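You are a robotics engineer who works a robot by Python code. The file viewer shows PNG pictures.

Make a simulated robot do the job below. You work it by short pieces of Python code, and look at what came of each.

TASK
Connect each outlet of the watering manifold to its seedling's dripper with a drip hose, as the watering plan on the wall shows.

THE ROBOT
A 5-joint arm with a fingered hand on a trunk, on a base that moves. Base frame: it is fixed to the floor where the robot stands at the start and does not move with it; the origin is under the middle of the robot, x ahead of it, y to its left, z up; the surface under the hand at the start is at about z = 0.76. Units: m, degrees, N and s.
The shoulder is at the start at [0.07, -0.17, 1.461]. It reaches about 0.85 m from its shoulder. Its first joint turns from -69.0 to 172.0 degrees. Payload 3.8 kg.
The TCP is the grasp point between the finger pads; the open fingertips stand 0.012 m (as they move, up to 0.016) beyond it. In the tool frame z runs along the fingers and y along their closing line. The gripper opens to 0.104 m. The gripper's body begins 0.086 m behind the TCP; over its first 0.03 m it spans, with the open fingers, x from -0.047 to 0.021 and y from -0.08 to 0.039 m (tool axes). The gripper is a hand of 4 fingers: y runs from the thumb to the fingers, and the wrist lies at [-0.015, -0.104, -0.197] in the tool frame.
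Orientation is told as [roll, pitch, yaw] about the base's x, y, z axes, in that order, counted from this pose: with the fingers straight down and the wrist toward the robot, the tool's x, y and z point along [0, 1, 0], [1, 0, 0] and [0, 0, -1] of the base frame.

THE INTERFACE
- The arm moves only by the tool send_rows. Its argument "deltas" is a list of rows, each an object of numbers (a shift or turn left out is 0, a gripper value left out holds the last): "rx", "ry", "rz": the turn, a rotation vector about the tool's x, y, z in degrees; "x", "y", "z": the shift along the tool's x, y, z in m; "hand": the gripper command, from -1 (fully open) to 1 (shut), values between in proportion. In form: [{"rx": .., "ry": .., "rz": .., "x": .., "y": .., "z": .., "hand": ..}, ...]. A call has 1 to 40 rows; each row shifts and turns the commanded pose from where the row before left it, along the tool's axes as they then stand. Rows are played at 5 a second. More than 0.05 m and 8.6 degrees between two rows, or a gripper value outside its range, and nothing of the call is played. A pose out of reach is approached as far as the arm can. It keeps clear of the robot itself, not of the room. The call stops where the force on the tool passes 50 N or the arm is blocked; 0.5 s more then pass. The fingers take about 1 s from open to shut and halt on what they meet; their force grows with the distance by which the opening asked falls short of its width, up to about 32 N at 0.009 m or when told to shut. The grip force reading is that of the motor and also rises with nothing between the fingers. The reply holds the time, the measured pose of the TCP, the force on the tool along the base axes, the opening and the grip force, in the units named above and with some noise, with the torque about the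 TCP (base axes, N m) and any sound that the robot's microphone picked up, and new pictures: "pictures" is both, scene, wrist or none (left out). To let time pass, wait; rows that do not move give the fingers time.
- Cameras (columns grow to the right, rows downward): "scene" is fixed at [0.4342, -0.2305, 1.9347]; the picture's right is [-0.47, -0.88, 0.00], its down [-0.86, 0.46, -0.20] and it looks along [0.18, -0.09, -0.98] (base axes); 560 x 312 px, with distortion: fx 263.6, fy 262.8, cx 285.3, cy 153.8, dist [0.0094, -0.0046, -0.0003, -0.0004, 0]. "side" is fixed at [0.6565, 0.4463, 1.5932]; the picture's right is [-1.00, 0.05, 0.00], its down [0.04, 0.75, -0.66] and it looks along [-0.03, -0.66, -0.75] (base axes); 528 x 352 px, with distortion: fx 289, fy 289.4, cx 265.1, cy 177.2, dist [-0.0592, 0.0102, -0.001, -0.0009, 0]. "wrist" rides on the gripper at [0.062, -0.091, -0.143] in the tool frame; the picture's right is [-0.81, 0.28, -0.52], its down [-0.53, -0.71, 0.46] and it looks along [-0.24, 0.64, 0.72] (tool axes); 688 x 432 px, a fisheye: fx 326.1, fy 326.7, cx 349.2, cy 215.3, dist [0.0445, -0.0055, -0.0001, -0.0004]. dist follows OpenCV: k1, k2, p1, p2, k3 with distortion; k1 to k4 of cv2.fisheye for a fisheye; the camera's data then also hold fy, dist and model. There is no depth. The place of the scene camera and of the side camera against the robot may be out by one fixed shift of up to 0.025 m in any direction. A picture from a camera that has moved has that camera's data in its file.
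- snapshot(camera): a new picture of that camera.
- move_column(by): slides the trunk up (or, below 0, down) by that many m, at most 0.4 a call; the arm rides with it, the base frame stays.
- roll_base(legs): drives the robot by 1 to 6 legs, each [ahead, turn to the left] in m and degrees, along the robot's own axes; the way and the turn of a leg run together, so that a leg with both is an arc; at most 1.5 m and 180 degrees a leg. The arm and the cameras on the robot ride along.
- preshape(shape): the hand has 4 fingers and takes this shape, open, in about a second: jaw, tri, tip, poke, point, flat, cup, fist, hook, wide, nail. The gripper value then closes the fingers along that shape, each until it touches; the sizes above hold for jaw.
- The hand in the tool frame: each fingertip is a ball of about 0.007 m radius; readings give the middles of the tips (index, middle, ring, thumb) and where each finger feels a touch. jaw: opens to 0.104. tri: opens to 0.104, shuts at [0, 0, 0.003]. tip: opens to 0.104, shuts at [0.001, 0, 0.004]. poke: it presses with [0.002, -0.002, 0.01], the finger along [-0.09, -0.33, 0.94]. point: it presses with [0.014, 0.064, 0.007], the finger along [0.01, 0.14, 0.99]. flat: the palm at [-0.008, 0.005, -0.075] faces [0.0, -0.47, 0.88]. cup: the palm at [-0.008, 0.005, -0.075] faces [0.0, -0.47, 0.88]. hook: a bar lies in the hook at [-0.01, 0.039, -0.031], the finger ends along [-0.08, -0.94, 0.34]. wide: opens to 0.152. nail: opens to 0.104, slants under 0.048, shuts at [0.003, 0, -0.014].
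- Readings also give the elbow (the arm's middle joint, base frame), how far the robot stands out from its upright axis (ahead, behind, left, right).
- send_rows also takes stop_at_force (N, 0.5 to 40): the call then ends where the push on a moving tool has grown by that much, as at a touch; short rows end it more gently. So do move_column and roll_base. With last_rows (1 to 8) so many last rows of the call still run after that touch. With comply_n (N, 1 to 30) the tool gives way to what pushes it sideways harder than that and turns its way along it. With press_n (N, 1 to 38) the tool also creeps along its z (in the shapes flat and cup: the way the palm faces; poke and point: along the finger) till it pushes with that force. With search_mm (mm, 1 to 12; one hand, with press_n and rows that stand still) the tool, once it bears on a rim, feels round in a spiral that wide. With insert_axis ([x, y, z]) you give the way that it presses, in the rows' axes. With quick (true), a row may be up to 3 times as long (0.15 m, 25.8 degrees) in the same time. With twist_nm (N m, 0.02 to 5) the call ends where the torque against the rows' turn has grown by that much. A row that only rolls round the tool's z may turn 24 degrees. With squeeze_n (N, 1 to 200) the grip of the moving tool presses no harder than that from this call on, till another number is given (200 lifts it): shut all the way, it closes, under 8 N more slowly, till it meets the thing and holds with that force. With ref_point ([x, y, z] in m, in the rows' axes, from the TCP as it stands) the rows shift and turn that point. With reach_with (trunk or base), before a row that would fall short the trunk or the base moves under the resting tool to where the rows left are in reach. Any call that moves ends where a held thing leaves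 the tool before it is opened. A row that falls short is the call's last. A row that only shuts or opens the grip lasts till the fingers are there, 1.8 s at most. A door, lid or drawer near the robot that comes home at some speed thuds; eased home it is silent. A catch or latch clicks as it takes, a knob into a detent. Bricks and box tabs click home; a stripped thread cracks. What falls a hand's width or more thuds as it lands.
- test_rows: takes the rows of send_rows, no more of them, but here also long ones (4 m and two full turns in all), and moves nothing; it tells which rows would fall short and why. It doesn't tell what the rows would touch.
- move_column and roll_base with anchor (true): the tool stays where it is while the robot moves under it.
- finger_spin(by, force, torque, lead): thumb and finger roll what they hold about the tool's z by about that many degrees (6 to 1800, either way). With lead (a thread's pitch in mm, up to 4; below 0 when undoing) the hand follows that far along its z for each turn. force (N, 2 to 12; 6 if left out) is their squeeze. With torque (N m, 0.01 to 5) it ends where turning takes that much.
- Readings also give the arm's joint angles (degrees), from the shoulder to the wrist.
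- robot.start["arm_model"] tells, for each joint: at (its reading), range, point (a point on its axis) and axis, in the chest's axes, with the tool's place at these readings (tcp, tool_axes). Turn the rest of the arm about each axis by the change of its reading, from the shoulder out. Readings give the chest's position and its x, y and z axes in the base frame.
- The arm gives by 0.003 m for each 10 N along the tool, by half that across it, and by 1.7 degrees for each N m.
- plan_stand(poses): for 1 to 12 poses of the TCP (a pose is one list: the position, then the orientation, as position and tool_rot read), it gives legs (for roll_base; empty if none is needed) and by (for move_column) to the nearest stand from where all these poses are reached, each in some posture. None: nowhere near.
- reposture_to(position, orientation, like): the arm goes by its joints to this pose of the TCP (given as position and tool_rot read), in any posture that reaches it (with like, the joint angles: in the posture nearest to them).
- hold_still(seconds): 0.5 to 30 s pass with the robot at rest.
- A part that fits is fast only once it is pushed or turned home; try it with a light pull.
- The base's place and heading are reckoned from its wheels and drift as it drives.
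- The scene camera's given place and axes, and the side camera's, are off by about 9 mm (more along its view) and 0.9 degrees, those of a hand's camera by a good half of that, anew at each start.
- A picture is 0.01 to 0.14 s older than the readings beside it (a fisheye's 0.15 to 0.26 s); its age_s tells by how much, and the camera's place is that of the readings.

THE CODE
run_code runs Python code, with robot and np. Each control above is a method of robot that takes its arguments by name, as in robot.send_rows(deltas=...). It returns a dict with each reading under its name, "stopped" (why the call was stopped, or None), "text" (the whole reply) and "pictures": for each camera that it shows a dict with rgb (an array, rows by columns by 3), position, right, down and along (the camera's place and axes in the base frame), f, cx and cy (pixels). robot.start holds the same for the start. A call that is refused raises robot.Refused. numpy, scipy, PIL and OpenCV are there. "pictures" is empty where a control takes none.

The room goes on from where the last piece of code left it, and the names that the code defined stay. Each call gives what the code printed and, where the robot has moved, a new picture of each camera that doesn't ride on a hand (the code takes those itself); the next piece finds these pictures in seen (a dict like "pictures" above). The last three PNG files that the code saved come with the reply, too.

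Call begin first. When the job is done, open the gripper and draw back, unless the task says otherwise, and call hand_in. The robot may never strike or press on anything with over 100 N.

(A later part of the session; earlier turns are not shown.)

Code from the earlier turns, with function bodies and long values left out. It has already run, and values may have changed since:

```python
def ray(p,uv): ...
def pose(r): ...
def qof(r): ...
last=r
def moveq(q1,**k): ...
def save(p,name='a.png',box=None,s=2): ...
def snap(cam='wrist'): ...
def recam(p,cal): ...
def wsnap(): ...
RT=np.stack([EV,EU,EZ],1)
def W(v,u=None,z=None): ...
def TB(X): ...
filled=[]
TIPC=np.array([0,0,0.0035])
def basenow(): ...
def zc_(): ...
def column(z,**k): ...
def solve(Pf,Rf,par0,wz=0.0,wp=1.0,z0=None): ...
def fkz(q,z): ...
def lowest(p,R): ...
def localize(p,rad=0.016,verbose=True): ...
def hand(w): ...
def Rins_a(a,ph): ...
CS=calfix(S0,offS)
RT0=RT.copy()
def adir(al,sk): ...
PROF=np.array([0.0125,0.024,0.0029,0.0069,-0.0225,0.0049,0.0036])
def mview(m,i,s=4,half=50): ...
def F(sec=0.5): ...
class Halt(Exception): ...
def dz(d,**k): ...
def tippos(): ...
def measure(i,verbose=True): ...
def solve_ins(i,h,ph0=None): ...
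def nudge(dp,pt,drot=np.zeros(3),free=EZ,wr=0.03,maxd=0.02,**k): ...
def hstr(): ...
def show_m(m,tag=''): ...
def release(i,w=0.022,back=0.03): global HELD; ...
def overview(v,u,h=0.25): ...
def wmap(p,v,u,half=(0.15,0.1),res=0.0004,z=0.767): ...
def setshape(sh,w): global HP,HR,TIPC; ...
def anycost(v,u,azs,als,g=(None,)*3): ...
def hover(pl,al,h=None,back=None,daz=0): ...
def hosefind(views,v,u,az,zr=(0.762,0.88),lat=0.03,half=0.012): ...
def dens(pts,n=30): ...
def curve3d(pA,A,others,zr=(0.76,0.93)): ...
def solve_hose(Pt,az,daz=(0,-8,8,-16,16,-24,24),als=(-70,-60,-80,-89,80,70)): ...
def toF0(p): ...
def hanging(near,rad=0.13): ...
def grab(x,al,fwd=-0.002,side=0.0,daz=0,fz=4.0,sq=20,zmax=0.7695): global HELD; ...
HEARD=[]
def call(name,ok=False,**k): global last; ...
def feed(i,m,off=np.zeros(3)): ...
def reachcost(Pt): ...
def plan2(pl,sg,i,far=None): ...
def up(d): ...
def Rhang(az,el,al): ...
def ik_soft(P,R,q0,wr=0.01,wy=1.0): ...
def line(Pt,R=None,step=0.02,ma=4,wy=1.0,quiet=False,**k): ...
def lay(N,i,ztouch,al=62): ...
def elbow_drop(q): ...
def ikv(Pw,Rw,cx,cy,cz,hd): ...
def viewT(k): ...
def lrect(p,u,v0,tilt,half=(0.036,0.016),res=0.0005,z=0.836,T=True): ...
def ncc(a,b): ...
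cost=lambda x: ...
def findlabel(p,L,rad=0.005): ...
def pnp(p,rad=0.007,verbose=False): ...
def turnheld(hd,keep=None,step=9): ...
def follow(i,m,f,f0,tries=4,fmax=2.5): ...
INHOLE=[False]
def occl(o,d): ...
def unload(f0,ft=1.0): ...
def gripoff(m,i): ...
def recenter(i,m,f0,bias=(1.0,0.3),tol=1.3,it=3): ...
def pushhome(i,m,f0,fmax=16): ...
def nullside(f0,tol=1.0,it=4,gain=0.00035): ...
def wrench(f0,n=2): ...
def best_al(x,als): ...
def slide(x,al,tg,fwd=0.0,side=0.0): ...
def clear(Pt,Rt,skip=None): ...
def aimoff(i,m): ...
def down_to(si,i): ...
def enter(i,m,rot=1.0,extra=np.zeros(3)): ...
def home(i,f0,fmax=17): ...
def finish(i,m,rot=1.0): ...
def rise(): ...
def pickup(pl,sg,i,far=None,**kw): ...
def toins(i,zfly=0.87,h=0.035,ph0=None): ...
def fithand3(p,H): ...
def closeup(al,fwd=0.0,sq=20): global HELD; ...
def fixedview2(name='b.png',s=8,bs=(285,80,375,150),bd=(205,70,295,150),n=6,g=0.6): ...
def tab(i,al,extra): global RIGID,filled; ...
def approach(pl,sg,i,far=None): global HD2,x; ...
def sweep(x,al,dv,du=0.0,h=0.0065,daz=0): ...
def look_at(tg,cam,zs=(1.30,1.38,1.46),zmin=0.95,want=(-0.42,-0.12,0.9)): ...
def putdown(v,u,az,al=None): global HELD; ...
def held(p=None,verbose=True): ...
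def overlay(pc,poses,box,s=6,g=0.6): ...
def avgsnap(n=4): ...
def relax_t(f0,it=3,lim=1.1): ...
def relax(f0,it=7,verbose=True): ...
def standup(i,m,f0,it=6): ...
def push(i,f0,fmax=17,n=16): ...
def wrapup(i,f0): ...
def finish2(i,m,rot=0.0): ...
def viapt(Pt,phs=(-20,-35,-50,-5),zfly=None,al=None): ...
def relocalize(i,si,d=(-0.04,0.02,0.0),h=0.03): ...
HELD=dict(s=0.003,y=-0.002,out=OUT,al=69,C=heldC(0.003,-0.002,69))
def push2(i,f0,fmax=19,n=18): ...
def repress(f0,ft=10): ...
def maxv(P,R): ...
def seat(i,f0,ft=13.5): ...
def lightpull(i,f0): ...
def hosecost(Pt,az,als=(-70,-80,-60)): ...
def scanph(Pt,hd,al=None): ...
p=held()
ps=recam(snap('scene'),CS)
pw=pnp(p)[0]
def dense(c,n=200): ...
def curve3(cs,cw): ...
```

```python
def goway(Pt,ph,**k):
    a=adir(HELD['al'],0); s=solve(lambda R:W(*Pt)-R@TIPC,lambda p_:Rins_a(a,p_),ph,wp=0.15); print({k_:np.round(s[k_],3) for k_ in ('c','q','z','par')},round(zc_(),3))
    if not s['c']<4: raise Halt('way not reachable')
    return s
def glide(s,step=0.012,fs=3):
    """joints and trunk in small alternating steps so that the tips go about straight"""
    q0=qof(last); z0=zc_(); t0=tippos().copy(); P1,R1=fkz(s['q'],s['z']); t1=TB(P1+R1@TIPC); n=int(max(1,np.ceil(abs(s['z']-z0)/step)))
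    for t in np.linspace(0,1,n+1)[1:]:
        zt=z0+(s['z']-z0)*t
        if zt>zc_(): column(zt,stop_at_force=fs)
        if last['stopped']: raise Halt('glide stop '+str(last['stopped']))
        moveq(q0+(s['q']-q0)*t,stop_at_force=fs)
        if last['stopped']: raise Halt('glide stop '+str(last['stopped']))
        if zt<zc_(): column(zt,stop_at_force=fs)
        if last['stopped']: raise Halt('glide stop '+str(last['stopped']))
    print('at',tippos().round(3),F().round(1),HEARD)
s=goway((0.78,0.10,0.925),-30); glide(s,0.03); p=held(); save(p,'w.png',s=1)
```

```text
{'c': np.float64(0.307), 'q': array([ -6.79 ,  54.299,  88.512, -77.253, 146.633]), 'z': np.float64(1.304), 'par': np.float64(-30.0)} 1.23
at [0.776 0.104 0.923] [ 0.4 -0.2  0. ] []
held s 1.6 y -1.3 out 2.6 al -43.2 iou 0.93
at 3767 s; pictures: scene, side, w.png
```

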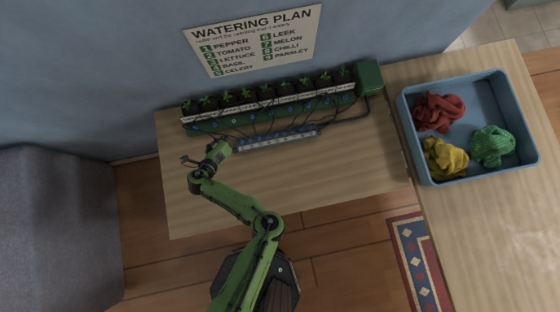

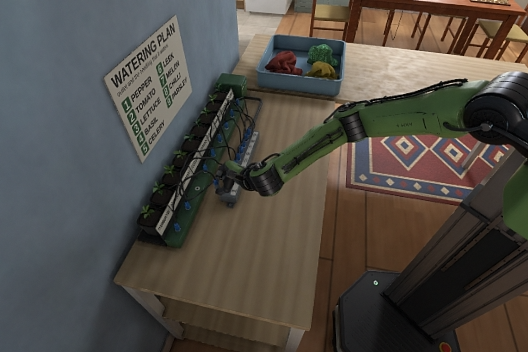

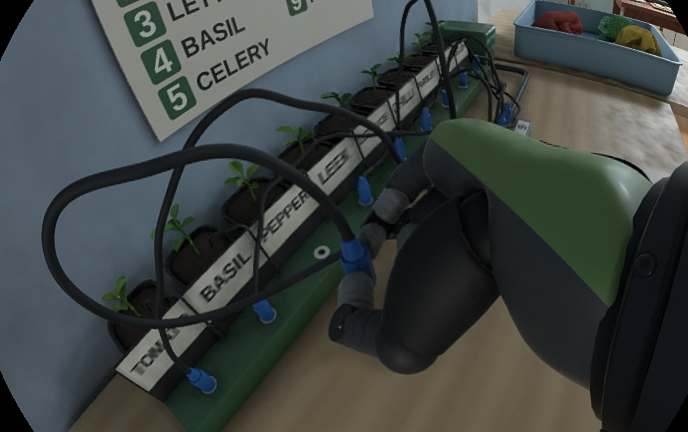

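```python
fixedview2('b.png',6,(180,90,290,190),(140,120,270,240),n=4)
```

```text
at 3767 s; pictures: b.png
```

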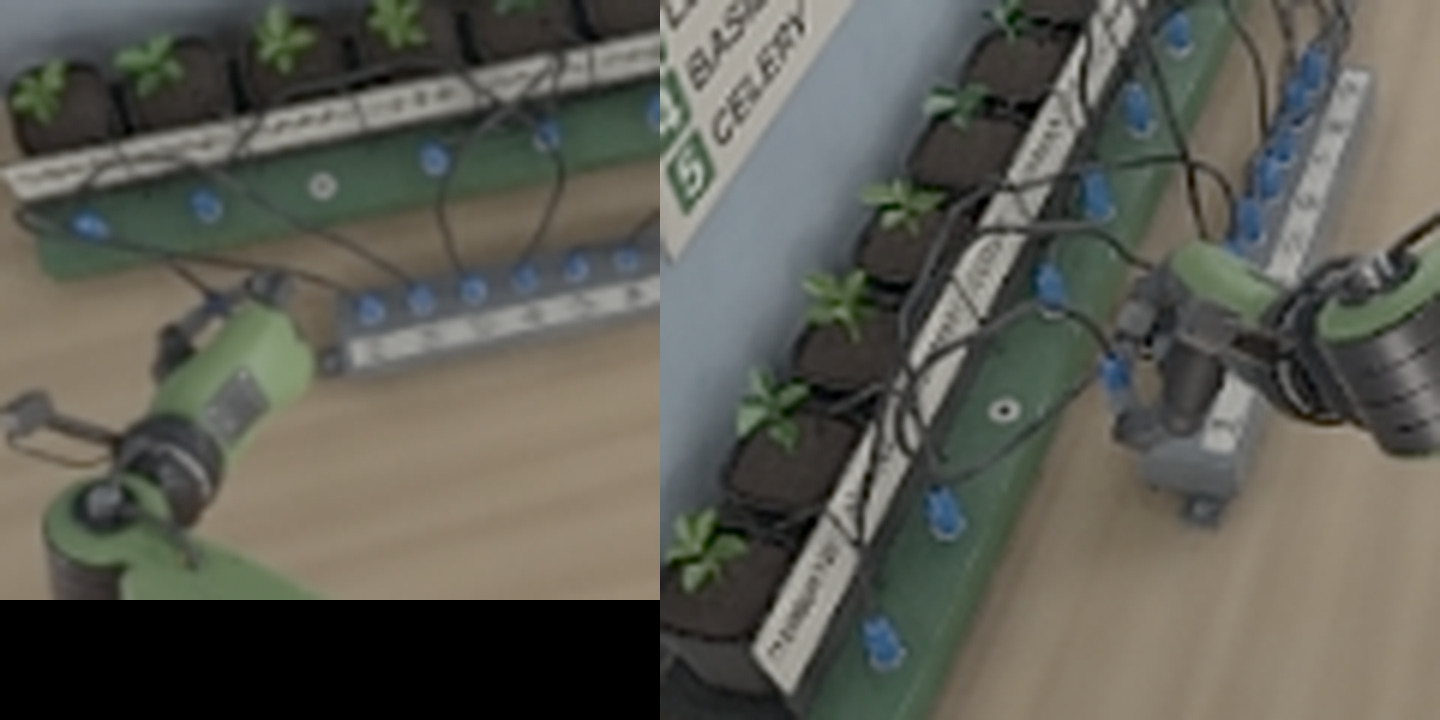

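```python
pw=pnp(p)[0]; curve3([(230,265),(170,255),(100,243),(50,230),(18,215)],[(338,258),(300,275),(250,300),(200,316),(150,323),(100,310),(60,275),(47,235),(60,200)])
a=adir(HELD['al'],0); P_,R_=pose(last); print('plug tip',TB(P_+R_@(HELD['C']+a*PROF[1])).round(3),'lowest',lowest(P_,R_))
```

```text
[0.808 0.098 0.896] 0.0
[0.82  0.134 0.904] 0.2
[0.832 0.173 0.922] 0.2
[0.838 0.196 0.947] 0.2
[0.832 0.197 1.   ] 0.0
plug tip [0.778 0.106 0.897] lowest 0.9109822247853628
at 3767 s; pictures: none, as the robot has not moved
```

```python
s=goway((0.828,0.068,0.932),-36); print(np.round(clear(TB(s['P']),RT.T@s['R'],11),3)); glide(s,0.012); p=held(); save(p,'w.png',s=1); fixedview2('b.png',6,(180,90,290,190),(140,120,270,240),n=4)
```

```text
{'c': np.float64(0.379), 'q': array([  4.796,  54.527,  76.489, -80.088, 143.982]), 'z': np.float64(1.28), 'par': np.float64(-40.0)} 1.302
[0.088 0.049]
at [0.827 0.072 0.931] [ 0.1  0.4 -0.1] []
held s 2.2 y -1.4 out 2.2 al -46.9 iou 0.94
at 3774 s; pictures: scene, side, w.png, b.png
```

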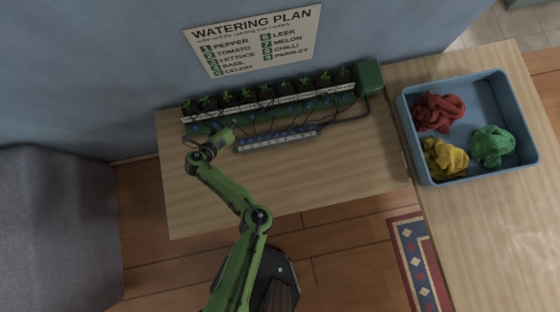

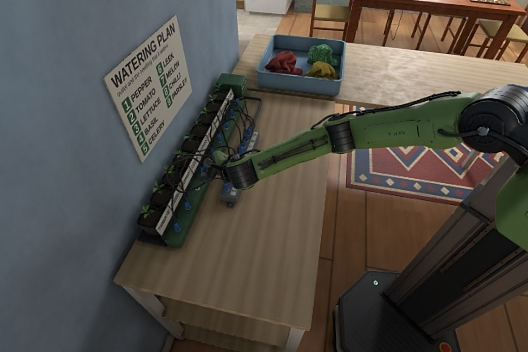

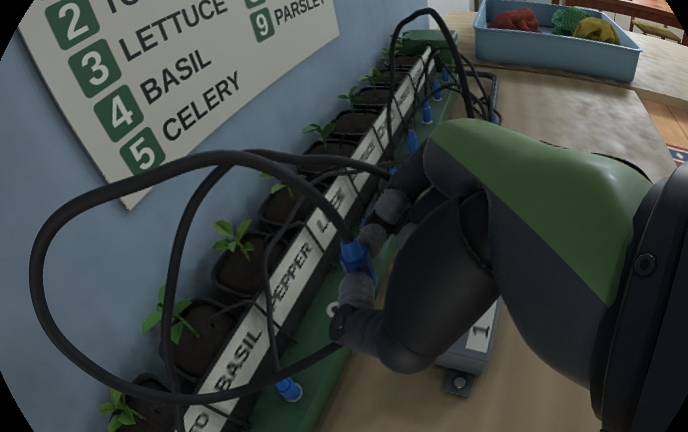

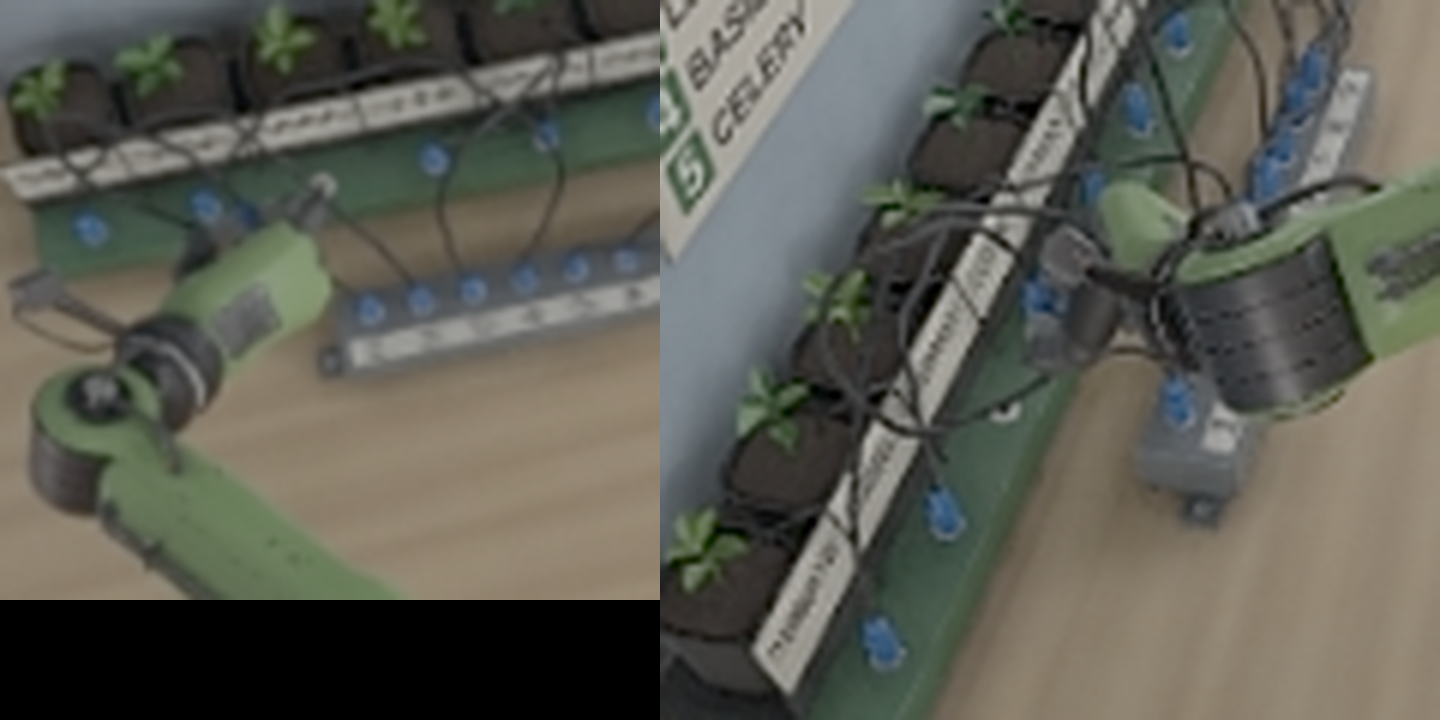

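```python
s=goway((0.862,0.052,0.900),-42); print(np.round(clear(TB(s['P']),RT.T@s['R'],11),3)); glide(s,0.012); p=held(); save(p,'w.png',s=1); fixedview2('b.png',6,(180,90,290,190),(140,120,270,240),n=4)
```

```text
{'c': np.float64(0.13), 'q': array([  9.823,  57.483,  71.969, -78.132, 142.925]), 'z': np.float64(1.204), 'par': np.float64(-40.0)} 1.281
[0.063 0.031]
at [0.86  0.059 0.901] [-0.  -0.2 -0.2] []
held s 1.6 y -1.4 out 2.1 al -47.2 iou 0.90
at 3791 s; pictures: scene, side, w.png, b.png
```

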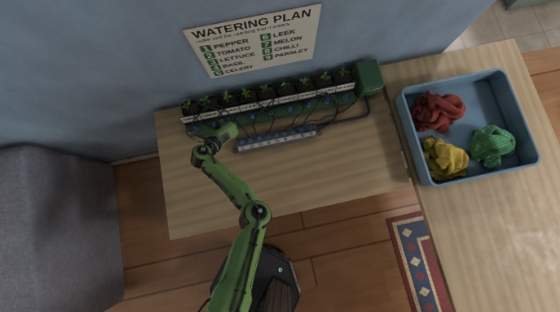

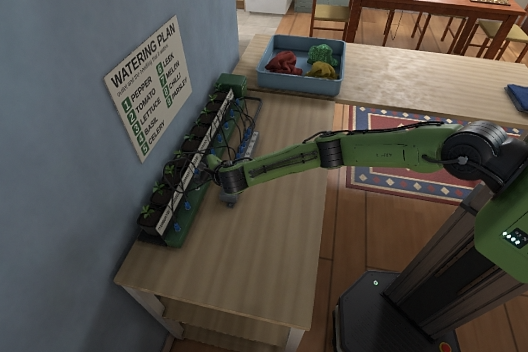

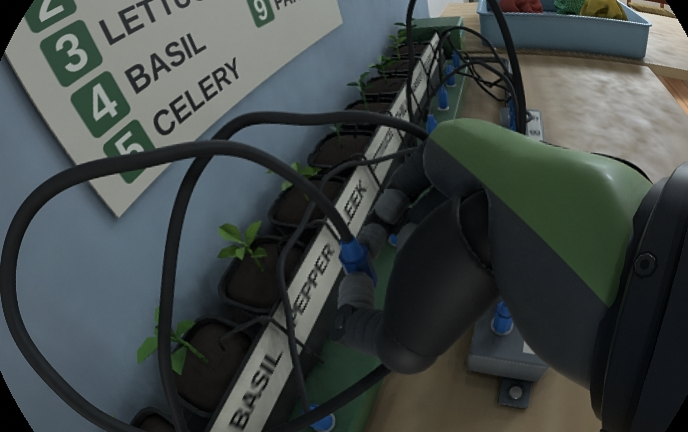

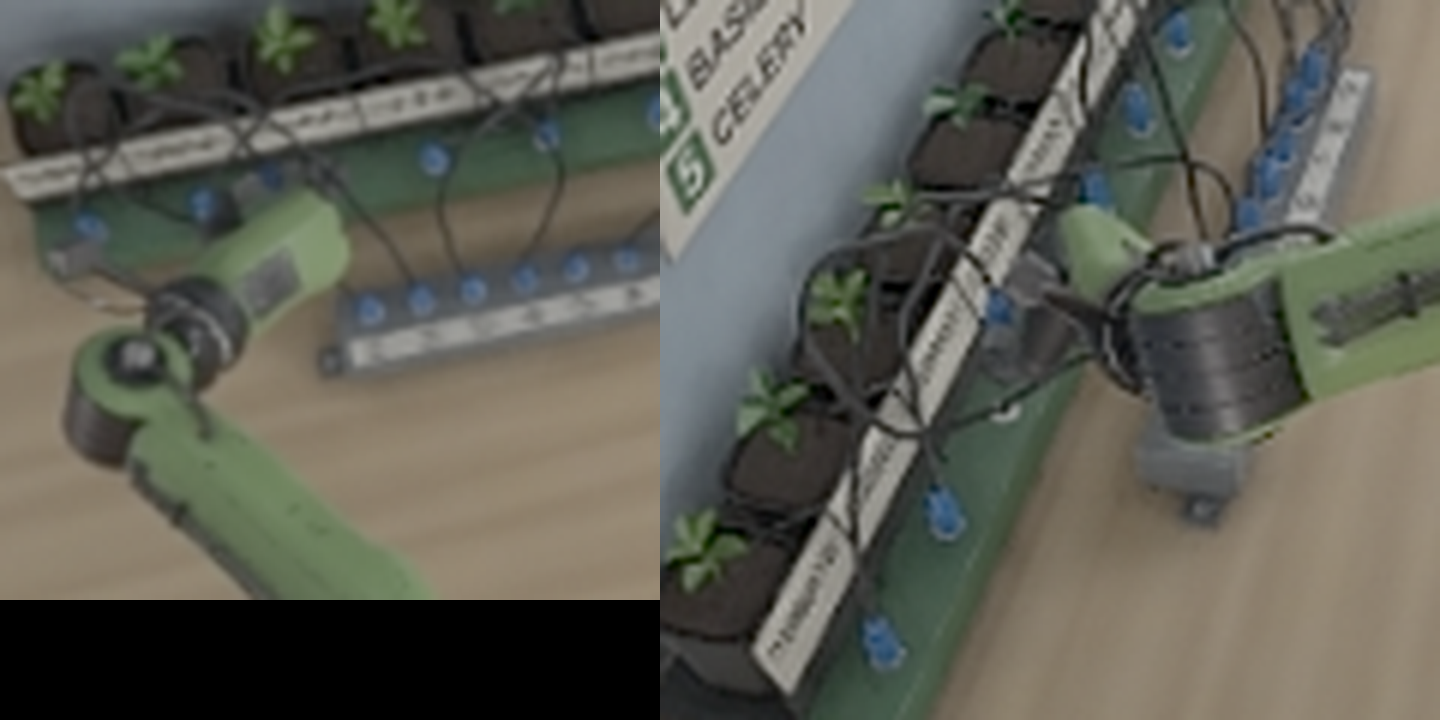

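```python
si=solve_ins(11,0.03,ph0=-42); glide(si,0.012); m=measure(11); print(m['ids']); pnp(m['p'],verbose=True); save(m['p'],'w.png',s=1.3)
```

```text
ins {'c': np.float64(1.495), 'q': array([ 14.98 ,  58.199,  66.409, -75.696, 139.011]), 'z': np.float64(1.136), 'ph': np.float64(-40.5), 'hard': np.float64(0.003), 'soft': np.float64(0.001)}
at [0.879 0.047 0.849] [0.8 0.1 0.9] []
 tip-socket [-4.3  5.3 26.4] tilt [-0.1  0. ] | s 1.7 y -1.4 out 2.3 al -46.9 iou 0.92 rings 3
['L11', 'L12', 'L12']
pnp ['L12', 'L12'] [ 0.01  0.29  0.17 -0.01 -0.   -0.01] res 0.12
at 3805 s; pictures: scene, side, w.png
```

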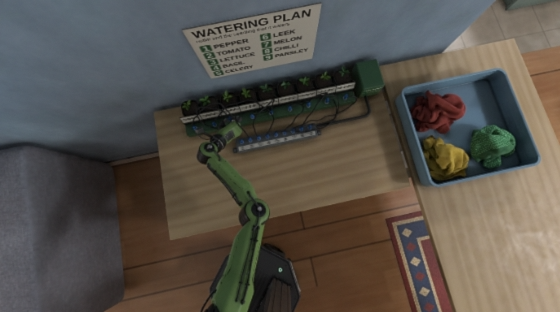

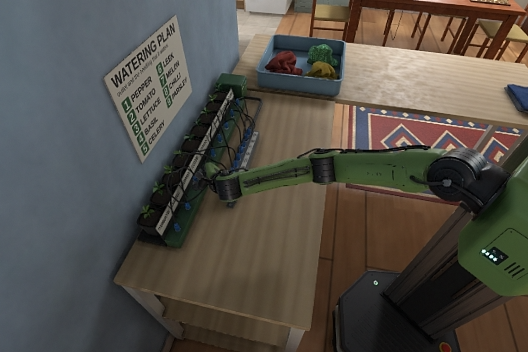

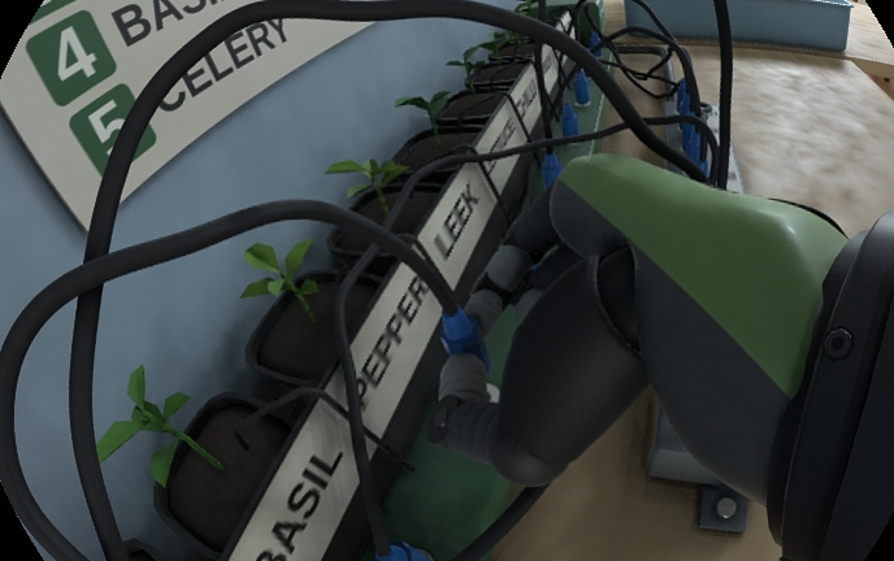

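```python
ent,m,f0=enter(11,m,1.0); print(ent,m['ids'],f0,last.get('touch')); show_m(m,f'F {((F()-f0)@RT).round(1)}'); save(m['p'],'w.png',s=1.2); save(mview(m,11),s=1)
```

```text
centered tip-socket [ 0.7  0.6 14.8] tilt [-0.3  0.1] | s 1.9 y -1.4 out 2.5 al -47.1 iou 0.92 rings 3
centered tip-socket [-0.1  1.2  2.9] tilt [-1.4 -0.1] | s 2.4 y -1.6 out 2.7 al -48.1 iou 0.93 rings 2
 1.9:(-0.1,-0.3,0.1) 0.9:(-0.2,-0.4,0.2) -0.1:(-0.5,-0.3,0.5) -1.1:(-0.1,-0.3,0.6) -2.1:(0.0,-0.4,0.8) -3.1:(0.0,-0.6,1.0) -4.1:(0.8,-1.7,2.8) -5.1:(1.6,-3.1,2.3) -6.1:(1.7,-2.7,3.1)
 tip-socket [ 0.7  1.4 -3.9] tilt [-0.   0.1] | s 1.6 y -1.9 out 2.6 al -47.0 iou 0.92 rings 2
 -5.0:(-0.5,-1.4,2.2) -6.0:(0.5,-1.0,3.8)
 tip-socket [ 0.8  0.5 -4.3] tilt [-0.3 -0.1] | s 0.9 y -1.9 out 2.6 al -47.3 iou 0.93 rings 2
 -5.9:(0.5,-1.2,2.9)
 tip-socket [ 2.4 -1.5 -5.7] tilt [-1. -0.] | s 2.1 y -1.5 out 2.9 al -47.8 iou 0.93 rings 2
True ['L12', 'L12'] [1.11 0.3  1.04] [[0.0005, 0.0055, -0.0087], None, None, [0.0021, -0.0082, -0.011]]
F [ 1.  -1.4  2.8] tip-socket [ 2.4 -1.5 -5.7] tilt [-1. -0.] | s 2.1 y -1.5 out 2.9 al -47.8 iou 0.93 rings 2
at 3835 s; pictures: scene, side, w.png, a.png
```

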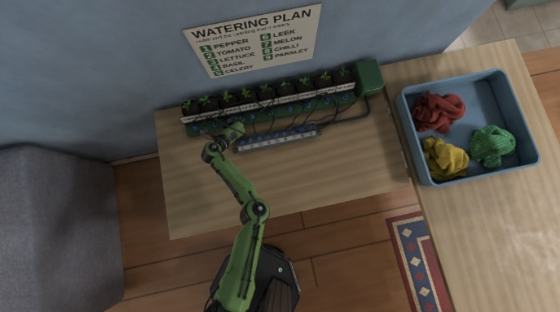

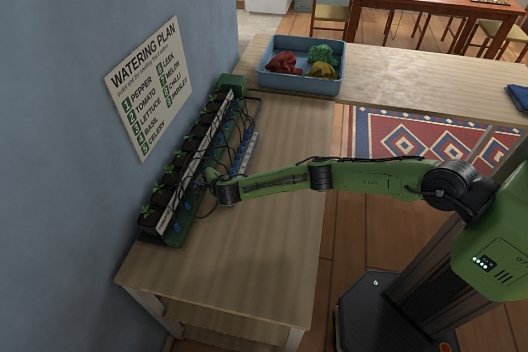

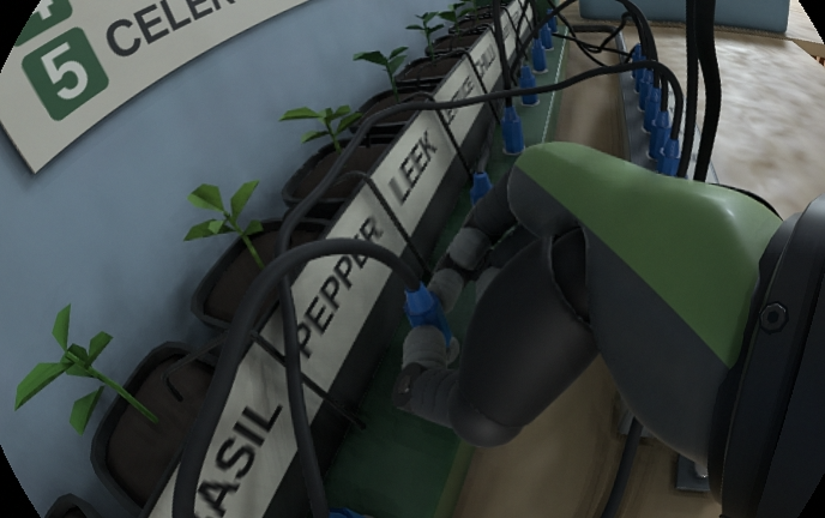

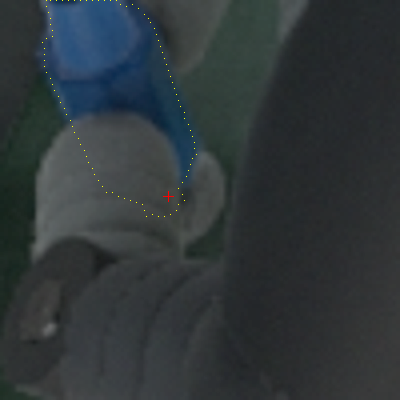

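```python
ok,m=push2(11,f0,fmax=18); print(ok,HEARD,last.get('touch')); save(mview(m,11),s=1); save(m['p'],'w.png',s=1.2)
```

```text
F [ 1.5 -1.6  3.8] M -0.01 grip [ 2.4 -1.6 18.4] tip-socket [ 2.2 -1.6 -5.6] tilt [-0.5  0. ] | s 1.9 y -1.5 out 2.8 al -47.4 iou 0.93 rings 2
F [ 1.1 -0.9  3.6] M -0.04 grip [ 2.4 -1.2 16.7] tip-socket [ 1.9 -1.3 -7.3] tilt [-1.2 -0.1] | s 1.9 y -1.5 out 2.8 al -48.1 iou 0.93 rings 2
F [-0.2 -0.3  5.2] M -0.01 grip [ 2.6 -1.3 16.6] tip-socket [ 1.9 -1.4 -7.4] tilt [-1.7 -0.1] | s 1.8 y -1.5 out 2.8 al -48.7 iou 0.94 rings 2
F [ 1.2 -1.   5.6] M -0.06 grip [ 2.1 -0.8 16.1] tip-socket [ 1.6 -0.9 -7.9] tilt [-1.1 -0.2] | s 1.8 y -1.5 out 2.8 al -48.0 iou 0.93 rings 2
F [ 1.6 -0.7  8.1] M -0.04 grip [ 2.2 -0.9 15. ] tip-socket [ 1.9 -1.  -9. ] tilt [-0.7 -0. ] | s 2.2 y -1.5 out 2.5 al -47.7 iou 0.93 rings 2
F [ 0.1 -1.   9.1] M -0.04 grip [ 2.6 -0.6 14.5] tip-socket [ 2.  -0.7 -9.5] tilt [-1.6 -0.1] | s 2.1 y -1.7 out 2.5 al -48.6 iou 0.93 rings 2
F [ 1.  -2.3 10. ] M -0.07 grip [ 2.1 -0.7 14.1] tip-socket [ 1.4 -0.8 -9.9] tilt [-1.6 -0.1] | s 2.4 y -1.4 out 2.4 al -48.7 iou 0.93 rings 3
SOUND heard: snap
F [ 0.7 -0.2  8.7] M -0.03 grip [ 1.9 -0.9 11.1] tip-socket [  1.5  -0.9 -12.9] tilt [-1.  -0.1] | s 2.3 y -1.7 out 2.2 al -48.1 iou 0.93 rings 3
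True ['heard: snap'] [[0.0001, 0.0053, -0.0095], None, None, [0.0005, -0.0076, -0.0097]]
at 3848 s; pictures: scene, side, a.png, w.png
```

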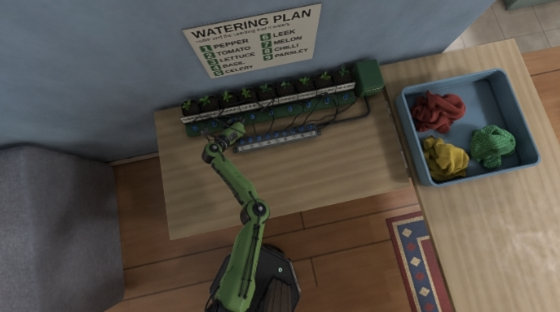

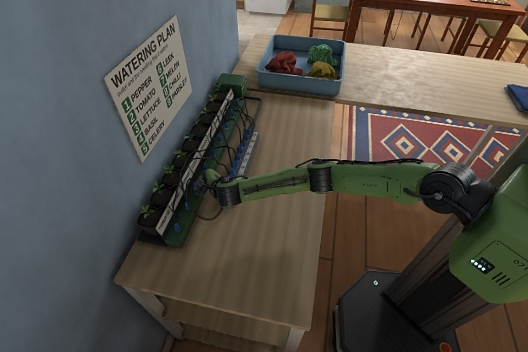

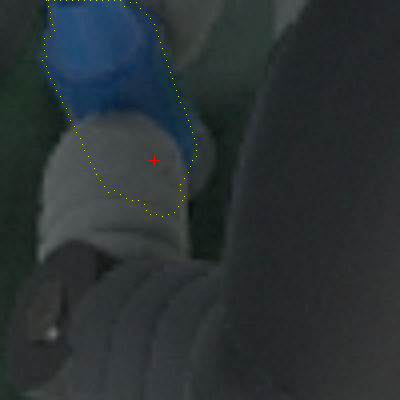

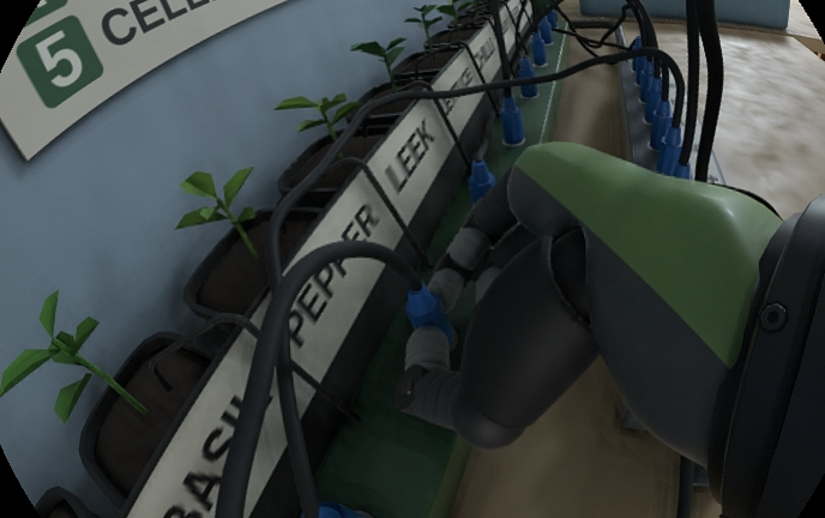

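```python
m=seat(11,f0,ft=12); lightpull(11,f0); repress(f0); INHOLE[0]=False; print(HEARD); fixedview2('b.png',8,(185,95,265,175),(150,130,255,235),n=6)
```

```text
seated F [-1.4 -0.2 13.5] tip-socket [  0.9   1.  -13.2] tilt [ 0.4 -0. ] | s 1.6 y -1.9 out 1.9 al -47.0 iou 0.93 rings 2
pull [0.5, -0.3, -0.2, -2.1] tip-socket [  2.1  -0.6 -14.4] tilt [0.9 0.2] | s 3.3 y -1.8 out 2.3 al -46.0 iou 0.93 rings 2
repressed [-0.5  0.2 11.7] []
[]
at 3871 s; pictures: scene, side, b.png
```

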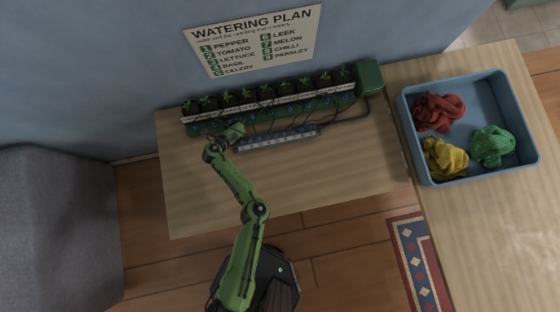

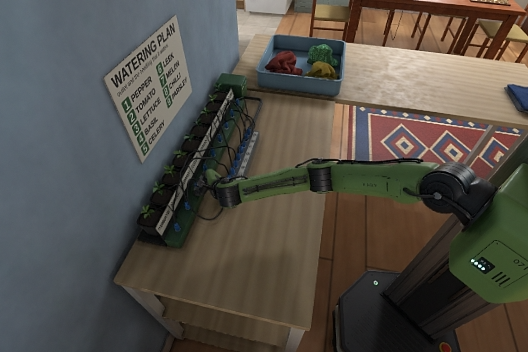

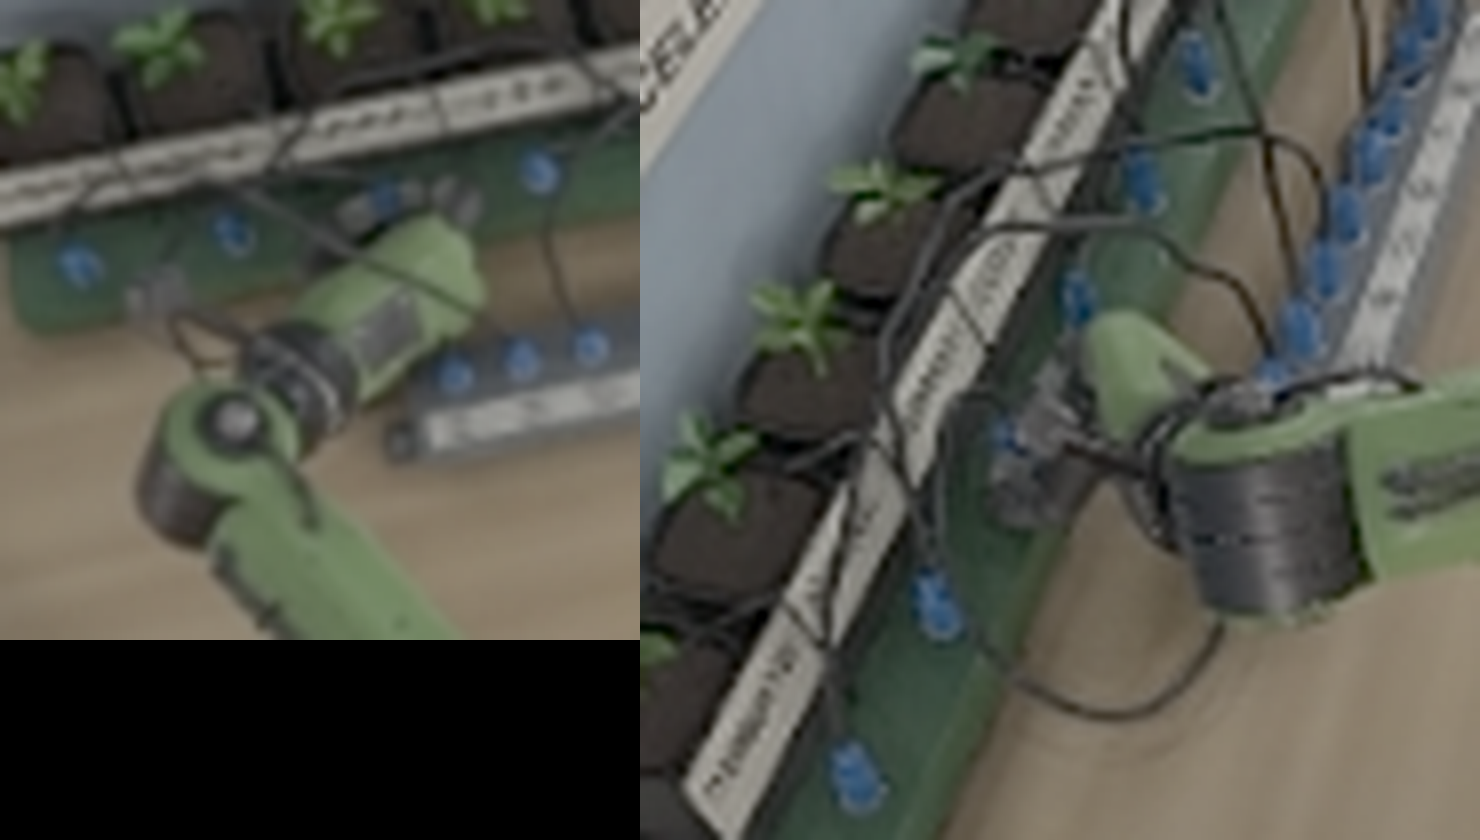

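```python
HEARD.clear(); call('send_rows',deltas=[{'hand':hand(0.022)},{},{}]); HELD={}; filled.append(11)
P,R=pose(last); d=R[:,2]*[1,1,0]; d/=np.linalg.norm(d); print((d@RT).round(2))
nudge(-d*0.028+[0,0,0.010],TIPC,maxd=0.06,stop_at_force=4,still=1); print(last['stopped'],tippos().round(3),F().round(1),last.get('touch'),HEARD); p=wsnap(); save(p,'w.png',s=1.2); fixedview2('b.png',8,(185,95,265,175),(150,130,255,235),n=4)
```

```text
[1.   0.09 0.  ]
Traceback (most recent call last):
  File "code280", line 3, in <module>
    nudge(-d*0.028+[0,0,0.010],TIPC,maxd=0.06,stop_at_force=4,still=1); print(last['stopped'],tippos().round(3),F().round(1),last.get('touch'),HEARD); p=wsnap(); save(p,'w.png',s=1.2); fixedview2('b.png',8,(185,95,265,175),(150,130,255,235),n=4)
    ~~~~~^^^^^^^^^^^^^^^^^^^^^^^^^^^^^^^^^^^^^^^^^^^^^^^^^^^^^^^^^^^^^
  File "code42", line 26, in nudge
    return send(rows_from([fkw(q0+d*t) for t in np.linspace(0,1,n+1)[1:]],p0,R0_)+[{}]*still,**k)
  File "code5", line 36, in send
    r=call('send_rows',deltas=rows[i:i+40],**k)
  File "code81", line 8, in call
    if last['stopped'] and not(ok and 'as much as was asked' in last['stopped']): raise Halt(name+': '+last['stopped'])
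                                                                                  ^^^^^^^^^^^^^^^^^^^^^^^^^^^^^^^^^^^^^
Halt: send_rows: stopped in row 6: the force on the tool changed by as much as was asked; the commanded pose now lies on the row's line, as far along as the tool got
at 3876 s; pictures: scene, side
```

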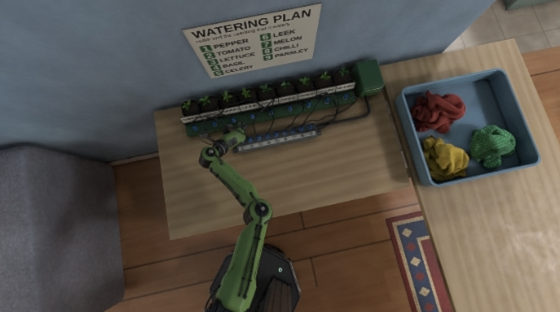

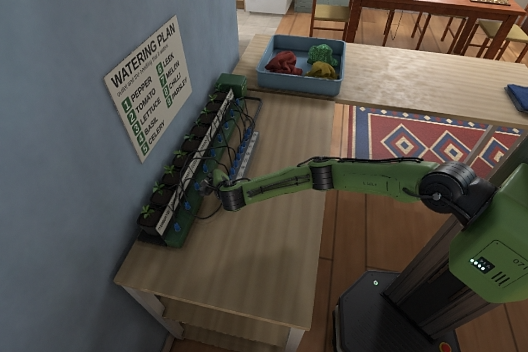

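```python
print(tippos().round(3),(F()@RT).round(1),last.get('touch'),HEARD); print(last['text'][:900]); P,R=pose(last); print(clear(TB(P),RT.T@R,11)); p=wsnap(); save(p,'w.png',s=1.2); fixedview2('b.png',8,(185,95,265,175),(150,130,255,235),n=4)
```

```text
[0.861 0.037 0.816] [2.  1.  1.3] None []
time: 3876.7
position: [0.8527, -0.167, 0.8043]
tool_rot: [47.1, -0.8, -104.7]
contact_force: [2.8, 0.7, 1.3]
mean force: [2.21, 0.44, 1.32]
moment: [0.02, 0.23, -0.08]
width: 0.0215
gripper_force: 0.0
shape: nail
fingertips: [[0.0014, 0.0175, -0.0129], [-0.0087, -0.0036, -0.0477], [-0.0252, -0.0067, -0.055], [0.003, -0.019, -0.0157]]
joint angles: [12.9, 59.3, 0.0, 71.0, 0.0, -84.5, 143.2]
elbow: [0.4519, -0.1006, 0.9265]
trunk travel left (down, up): [-0.544, 0.396]
robot x, y, heading: [0.0694, 0.1768, 37.0]
stands out: [0.469, 0.272, 0.309, 0.776]
chest position: [0.0676, 0.1821, 1.0907]
chest axes: [[0.7979, 0.6027, -0.0002], [-0.6027, 0.7979, 0.0003], [0.0004, -0.0001, 1.0]]
stops so far: 9, the hardest at 54 N
(np.float64(-0.007439709892772676), np.float64(-0.013745691458760517))
at 3877 s; pictures: scene, side, w.png, b.png
```

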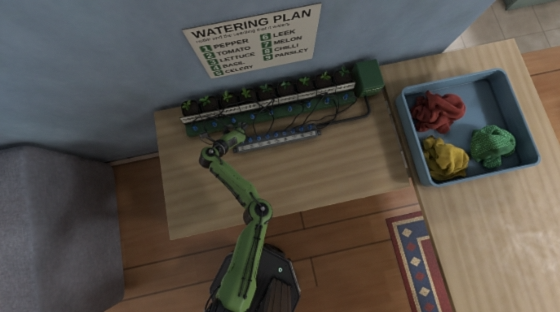

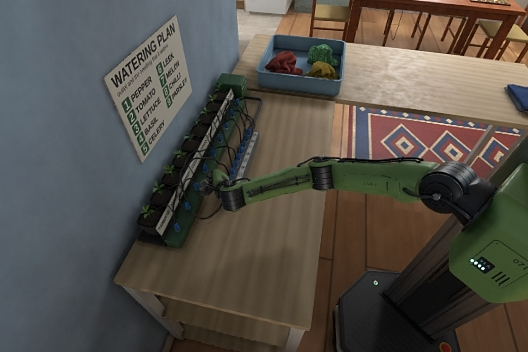

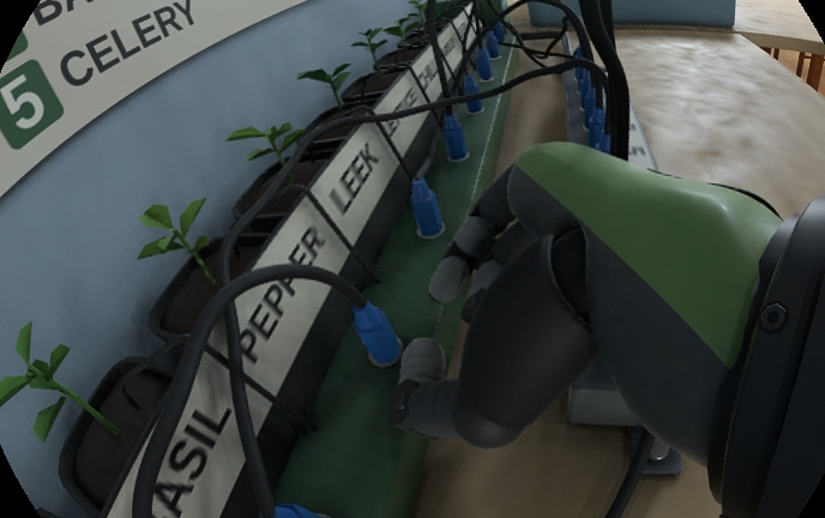

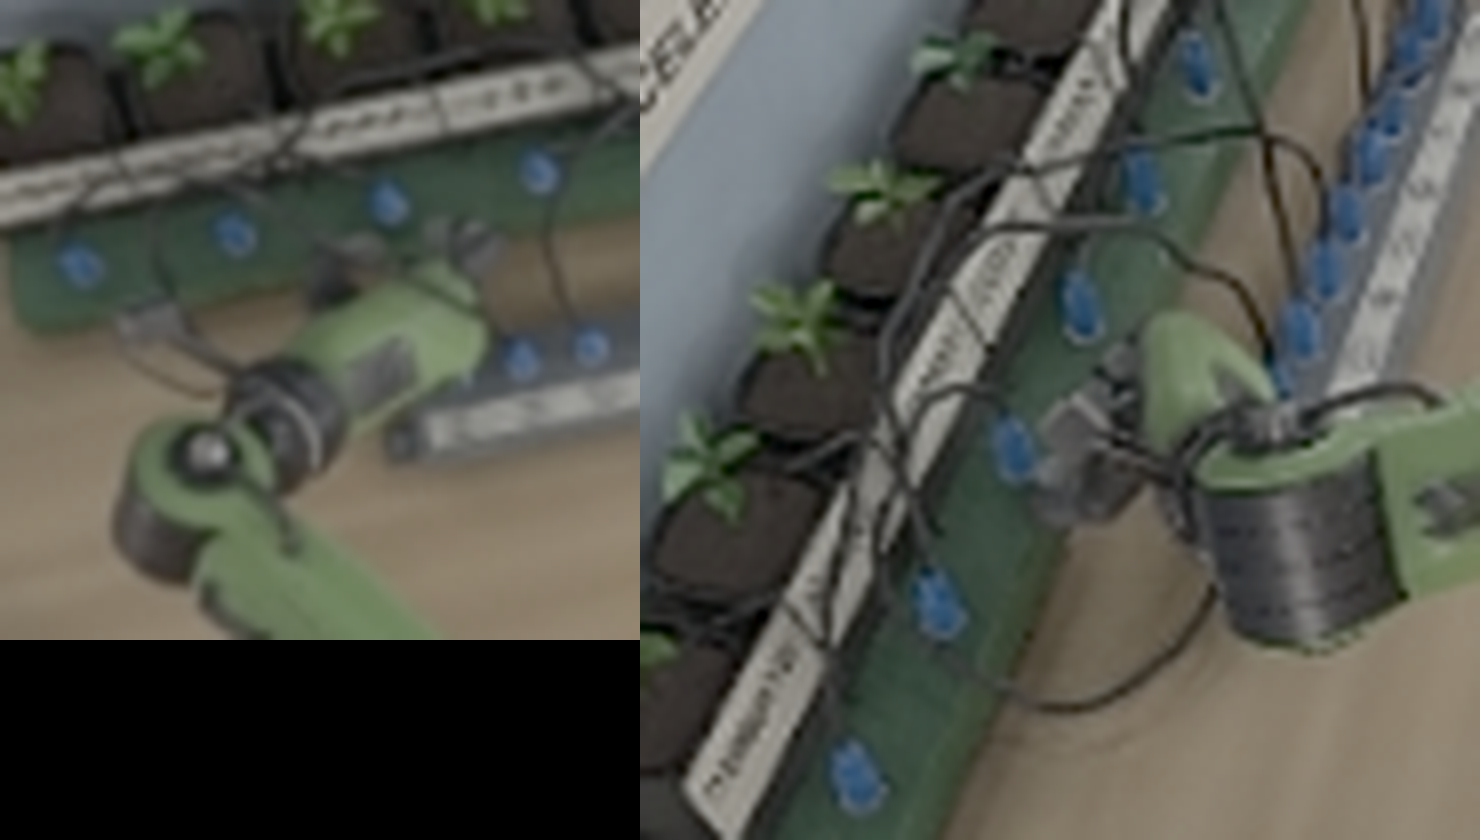

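```python
nudge(RT@[0.002,0.008,0.012],TIPC,maxd=0.06,stop_at_force=3,still=1); print(tippos().round(3),(F()@RT).round(1),HEARD)
nudge(RT@[-0.004,0.012,0.018],TIPC,maxd=0.06,stop_at_force=3,still=1); print(tippos().round(3),(F()@RT).round(1),HEARD)
P,R=pose(last); print(clear(TB(P),RT.T@R,11)); p=wsnap(); save(p,'w.png',s=1.2); fixedview2('b.png',8,(185,95,265,175),(150,130,255,235),n=4)
```

```text
[0.863 0.045 0.827] [ 1.7 -0.6 -0.6] []
[0.859 0.056 0.846] [ 0.1  0.2 -0.1] []
(np.float64(0.017158731000127582), np.float64(0.0017930218950130711))
at 3881 s; pictures: scene, side, w.png, b.png
```

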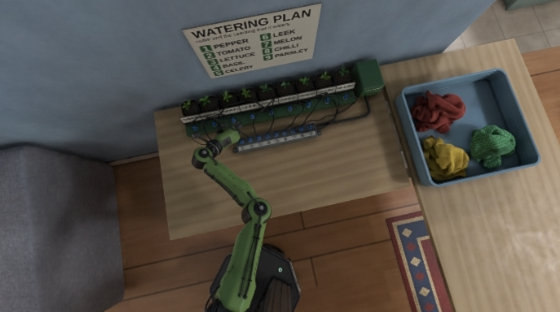

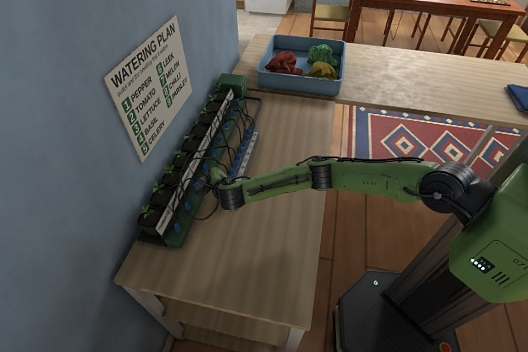

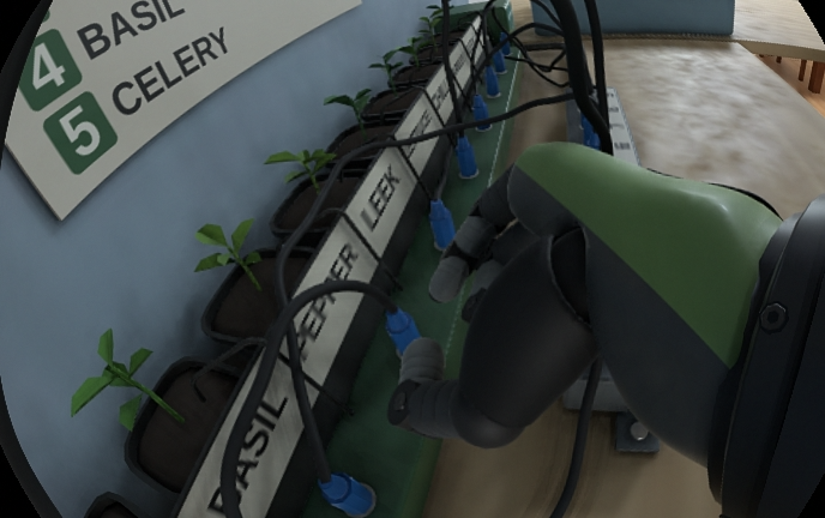

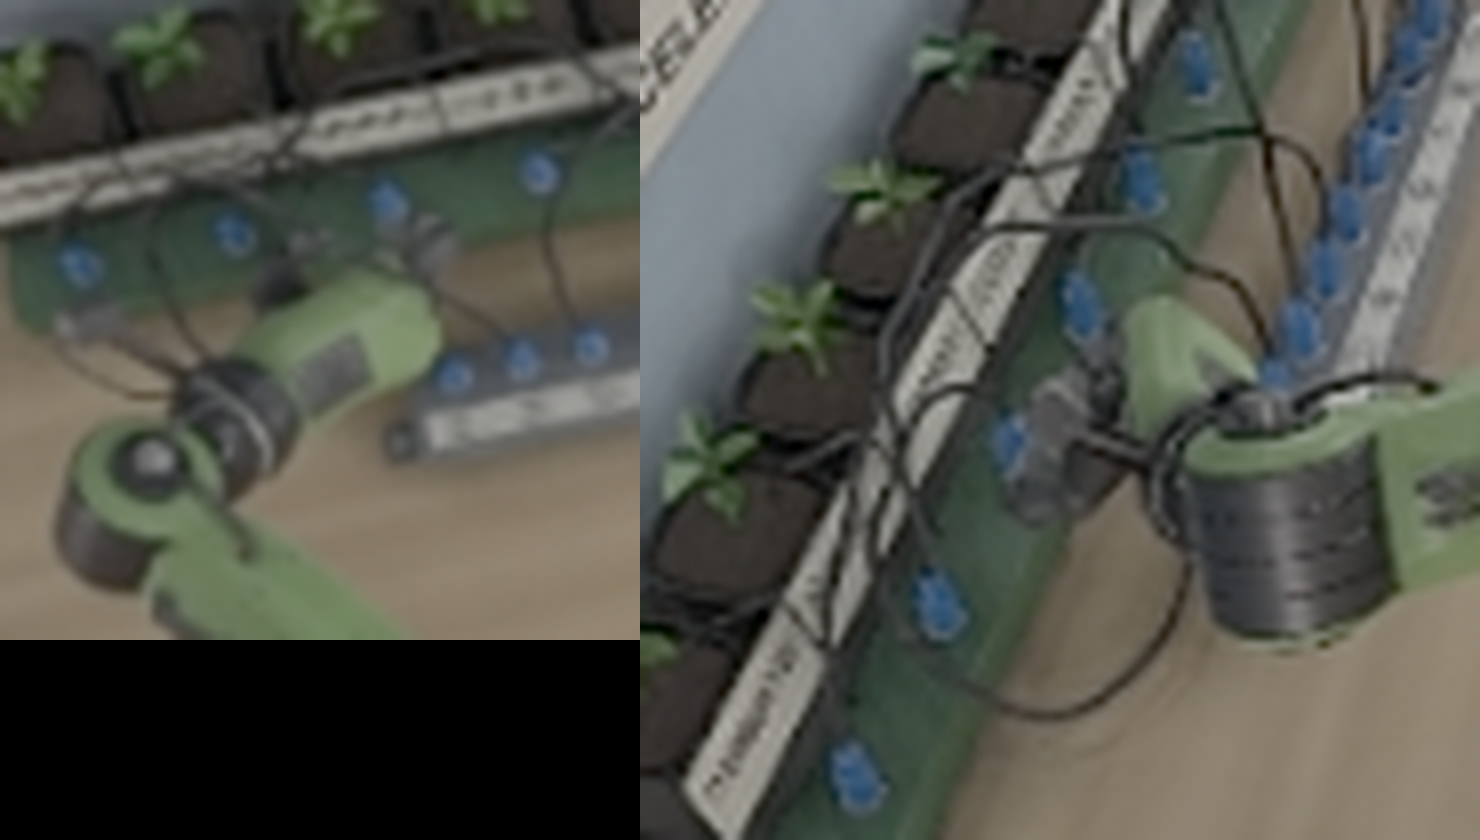

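```python
def mv(dv,du,dzz):
    if dzz: dz(dzz,stop_at_force=2.5); assert not last['stopped'],last['stopped']
    if dv or du: line(tippos()+[dv,du,0],step=0.008,ma=2,wy=0.3,quiet=True,stop_at_force=2.5); assert not last['stopped'],last['stopped']
    print(tippos().round(3),(F()@RT).round(1),HEARD)
mv(-0.012,0.014,0.022); mv(-0.015,0.014,0.022); mv(-0.015,0.012,0.02)
p=wsnap(); save(p,'w.png',s=1.2); fixedview2('b.png',8,(185,95,265,175),(150,130,255,235),n=4)
```

```text
[0.845 0.07  0.869] [-0.   0.  -0.1] []
[0.83  0.083 0.89 ] [ 0.1 -0.1 -0. ] []
[0.814 0.096 0.911] [-0.4 -0.2 -0.4] []
at 3892 s; pictures: scene, side, w.png, b.png
```

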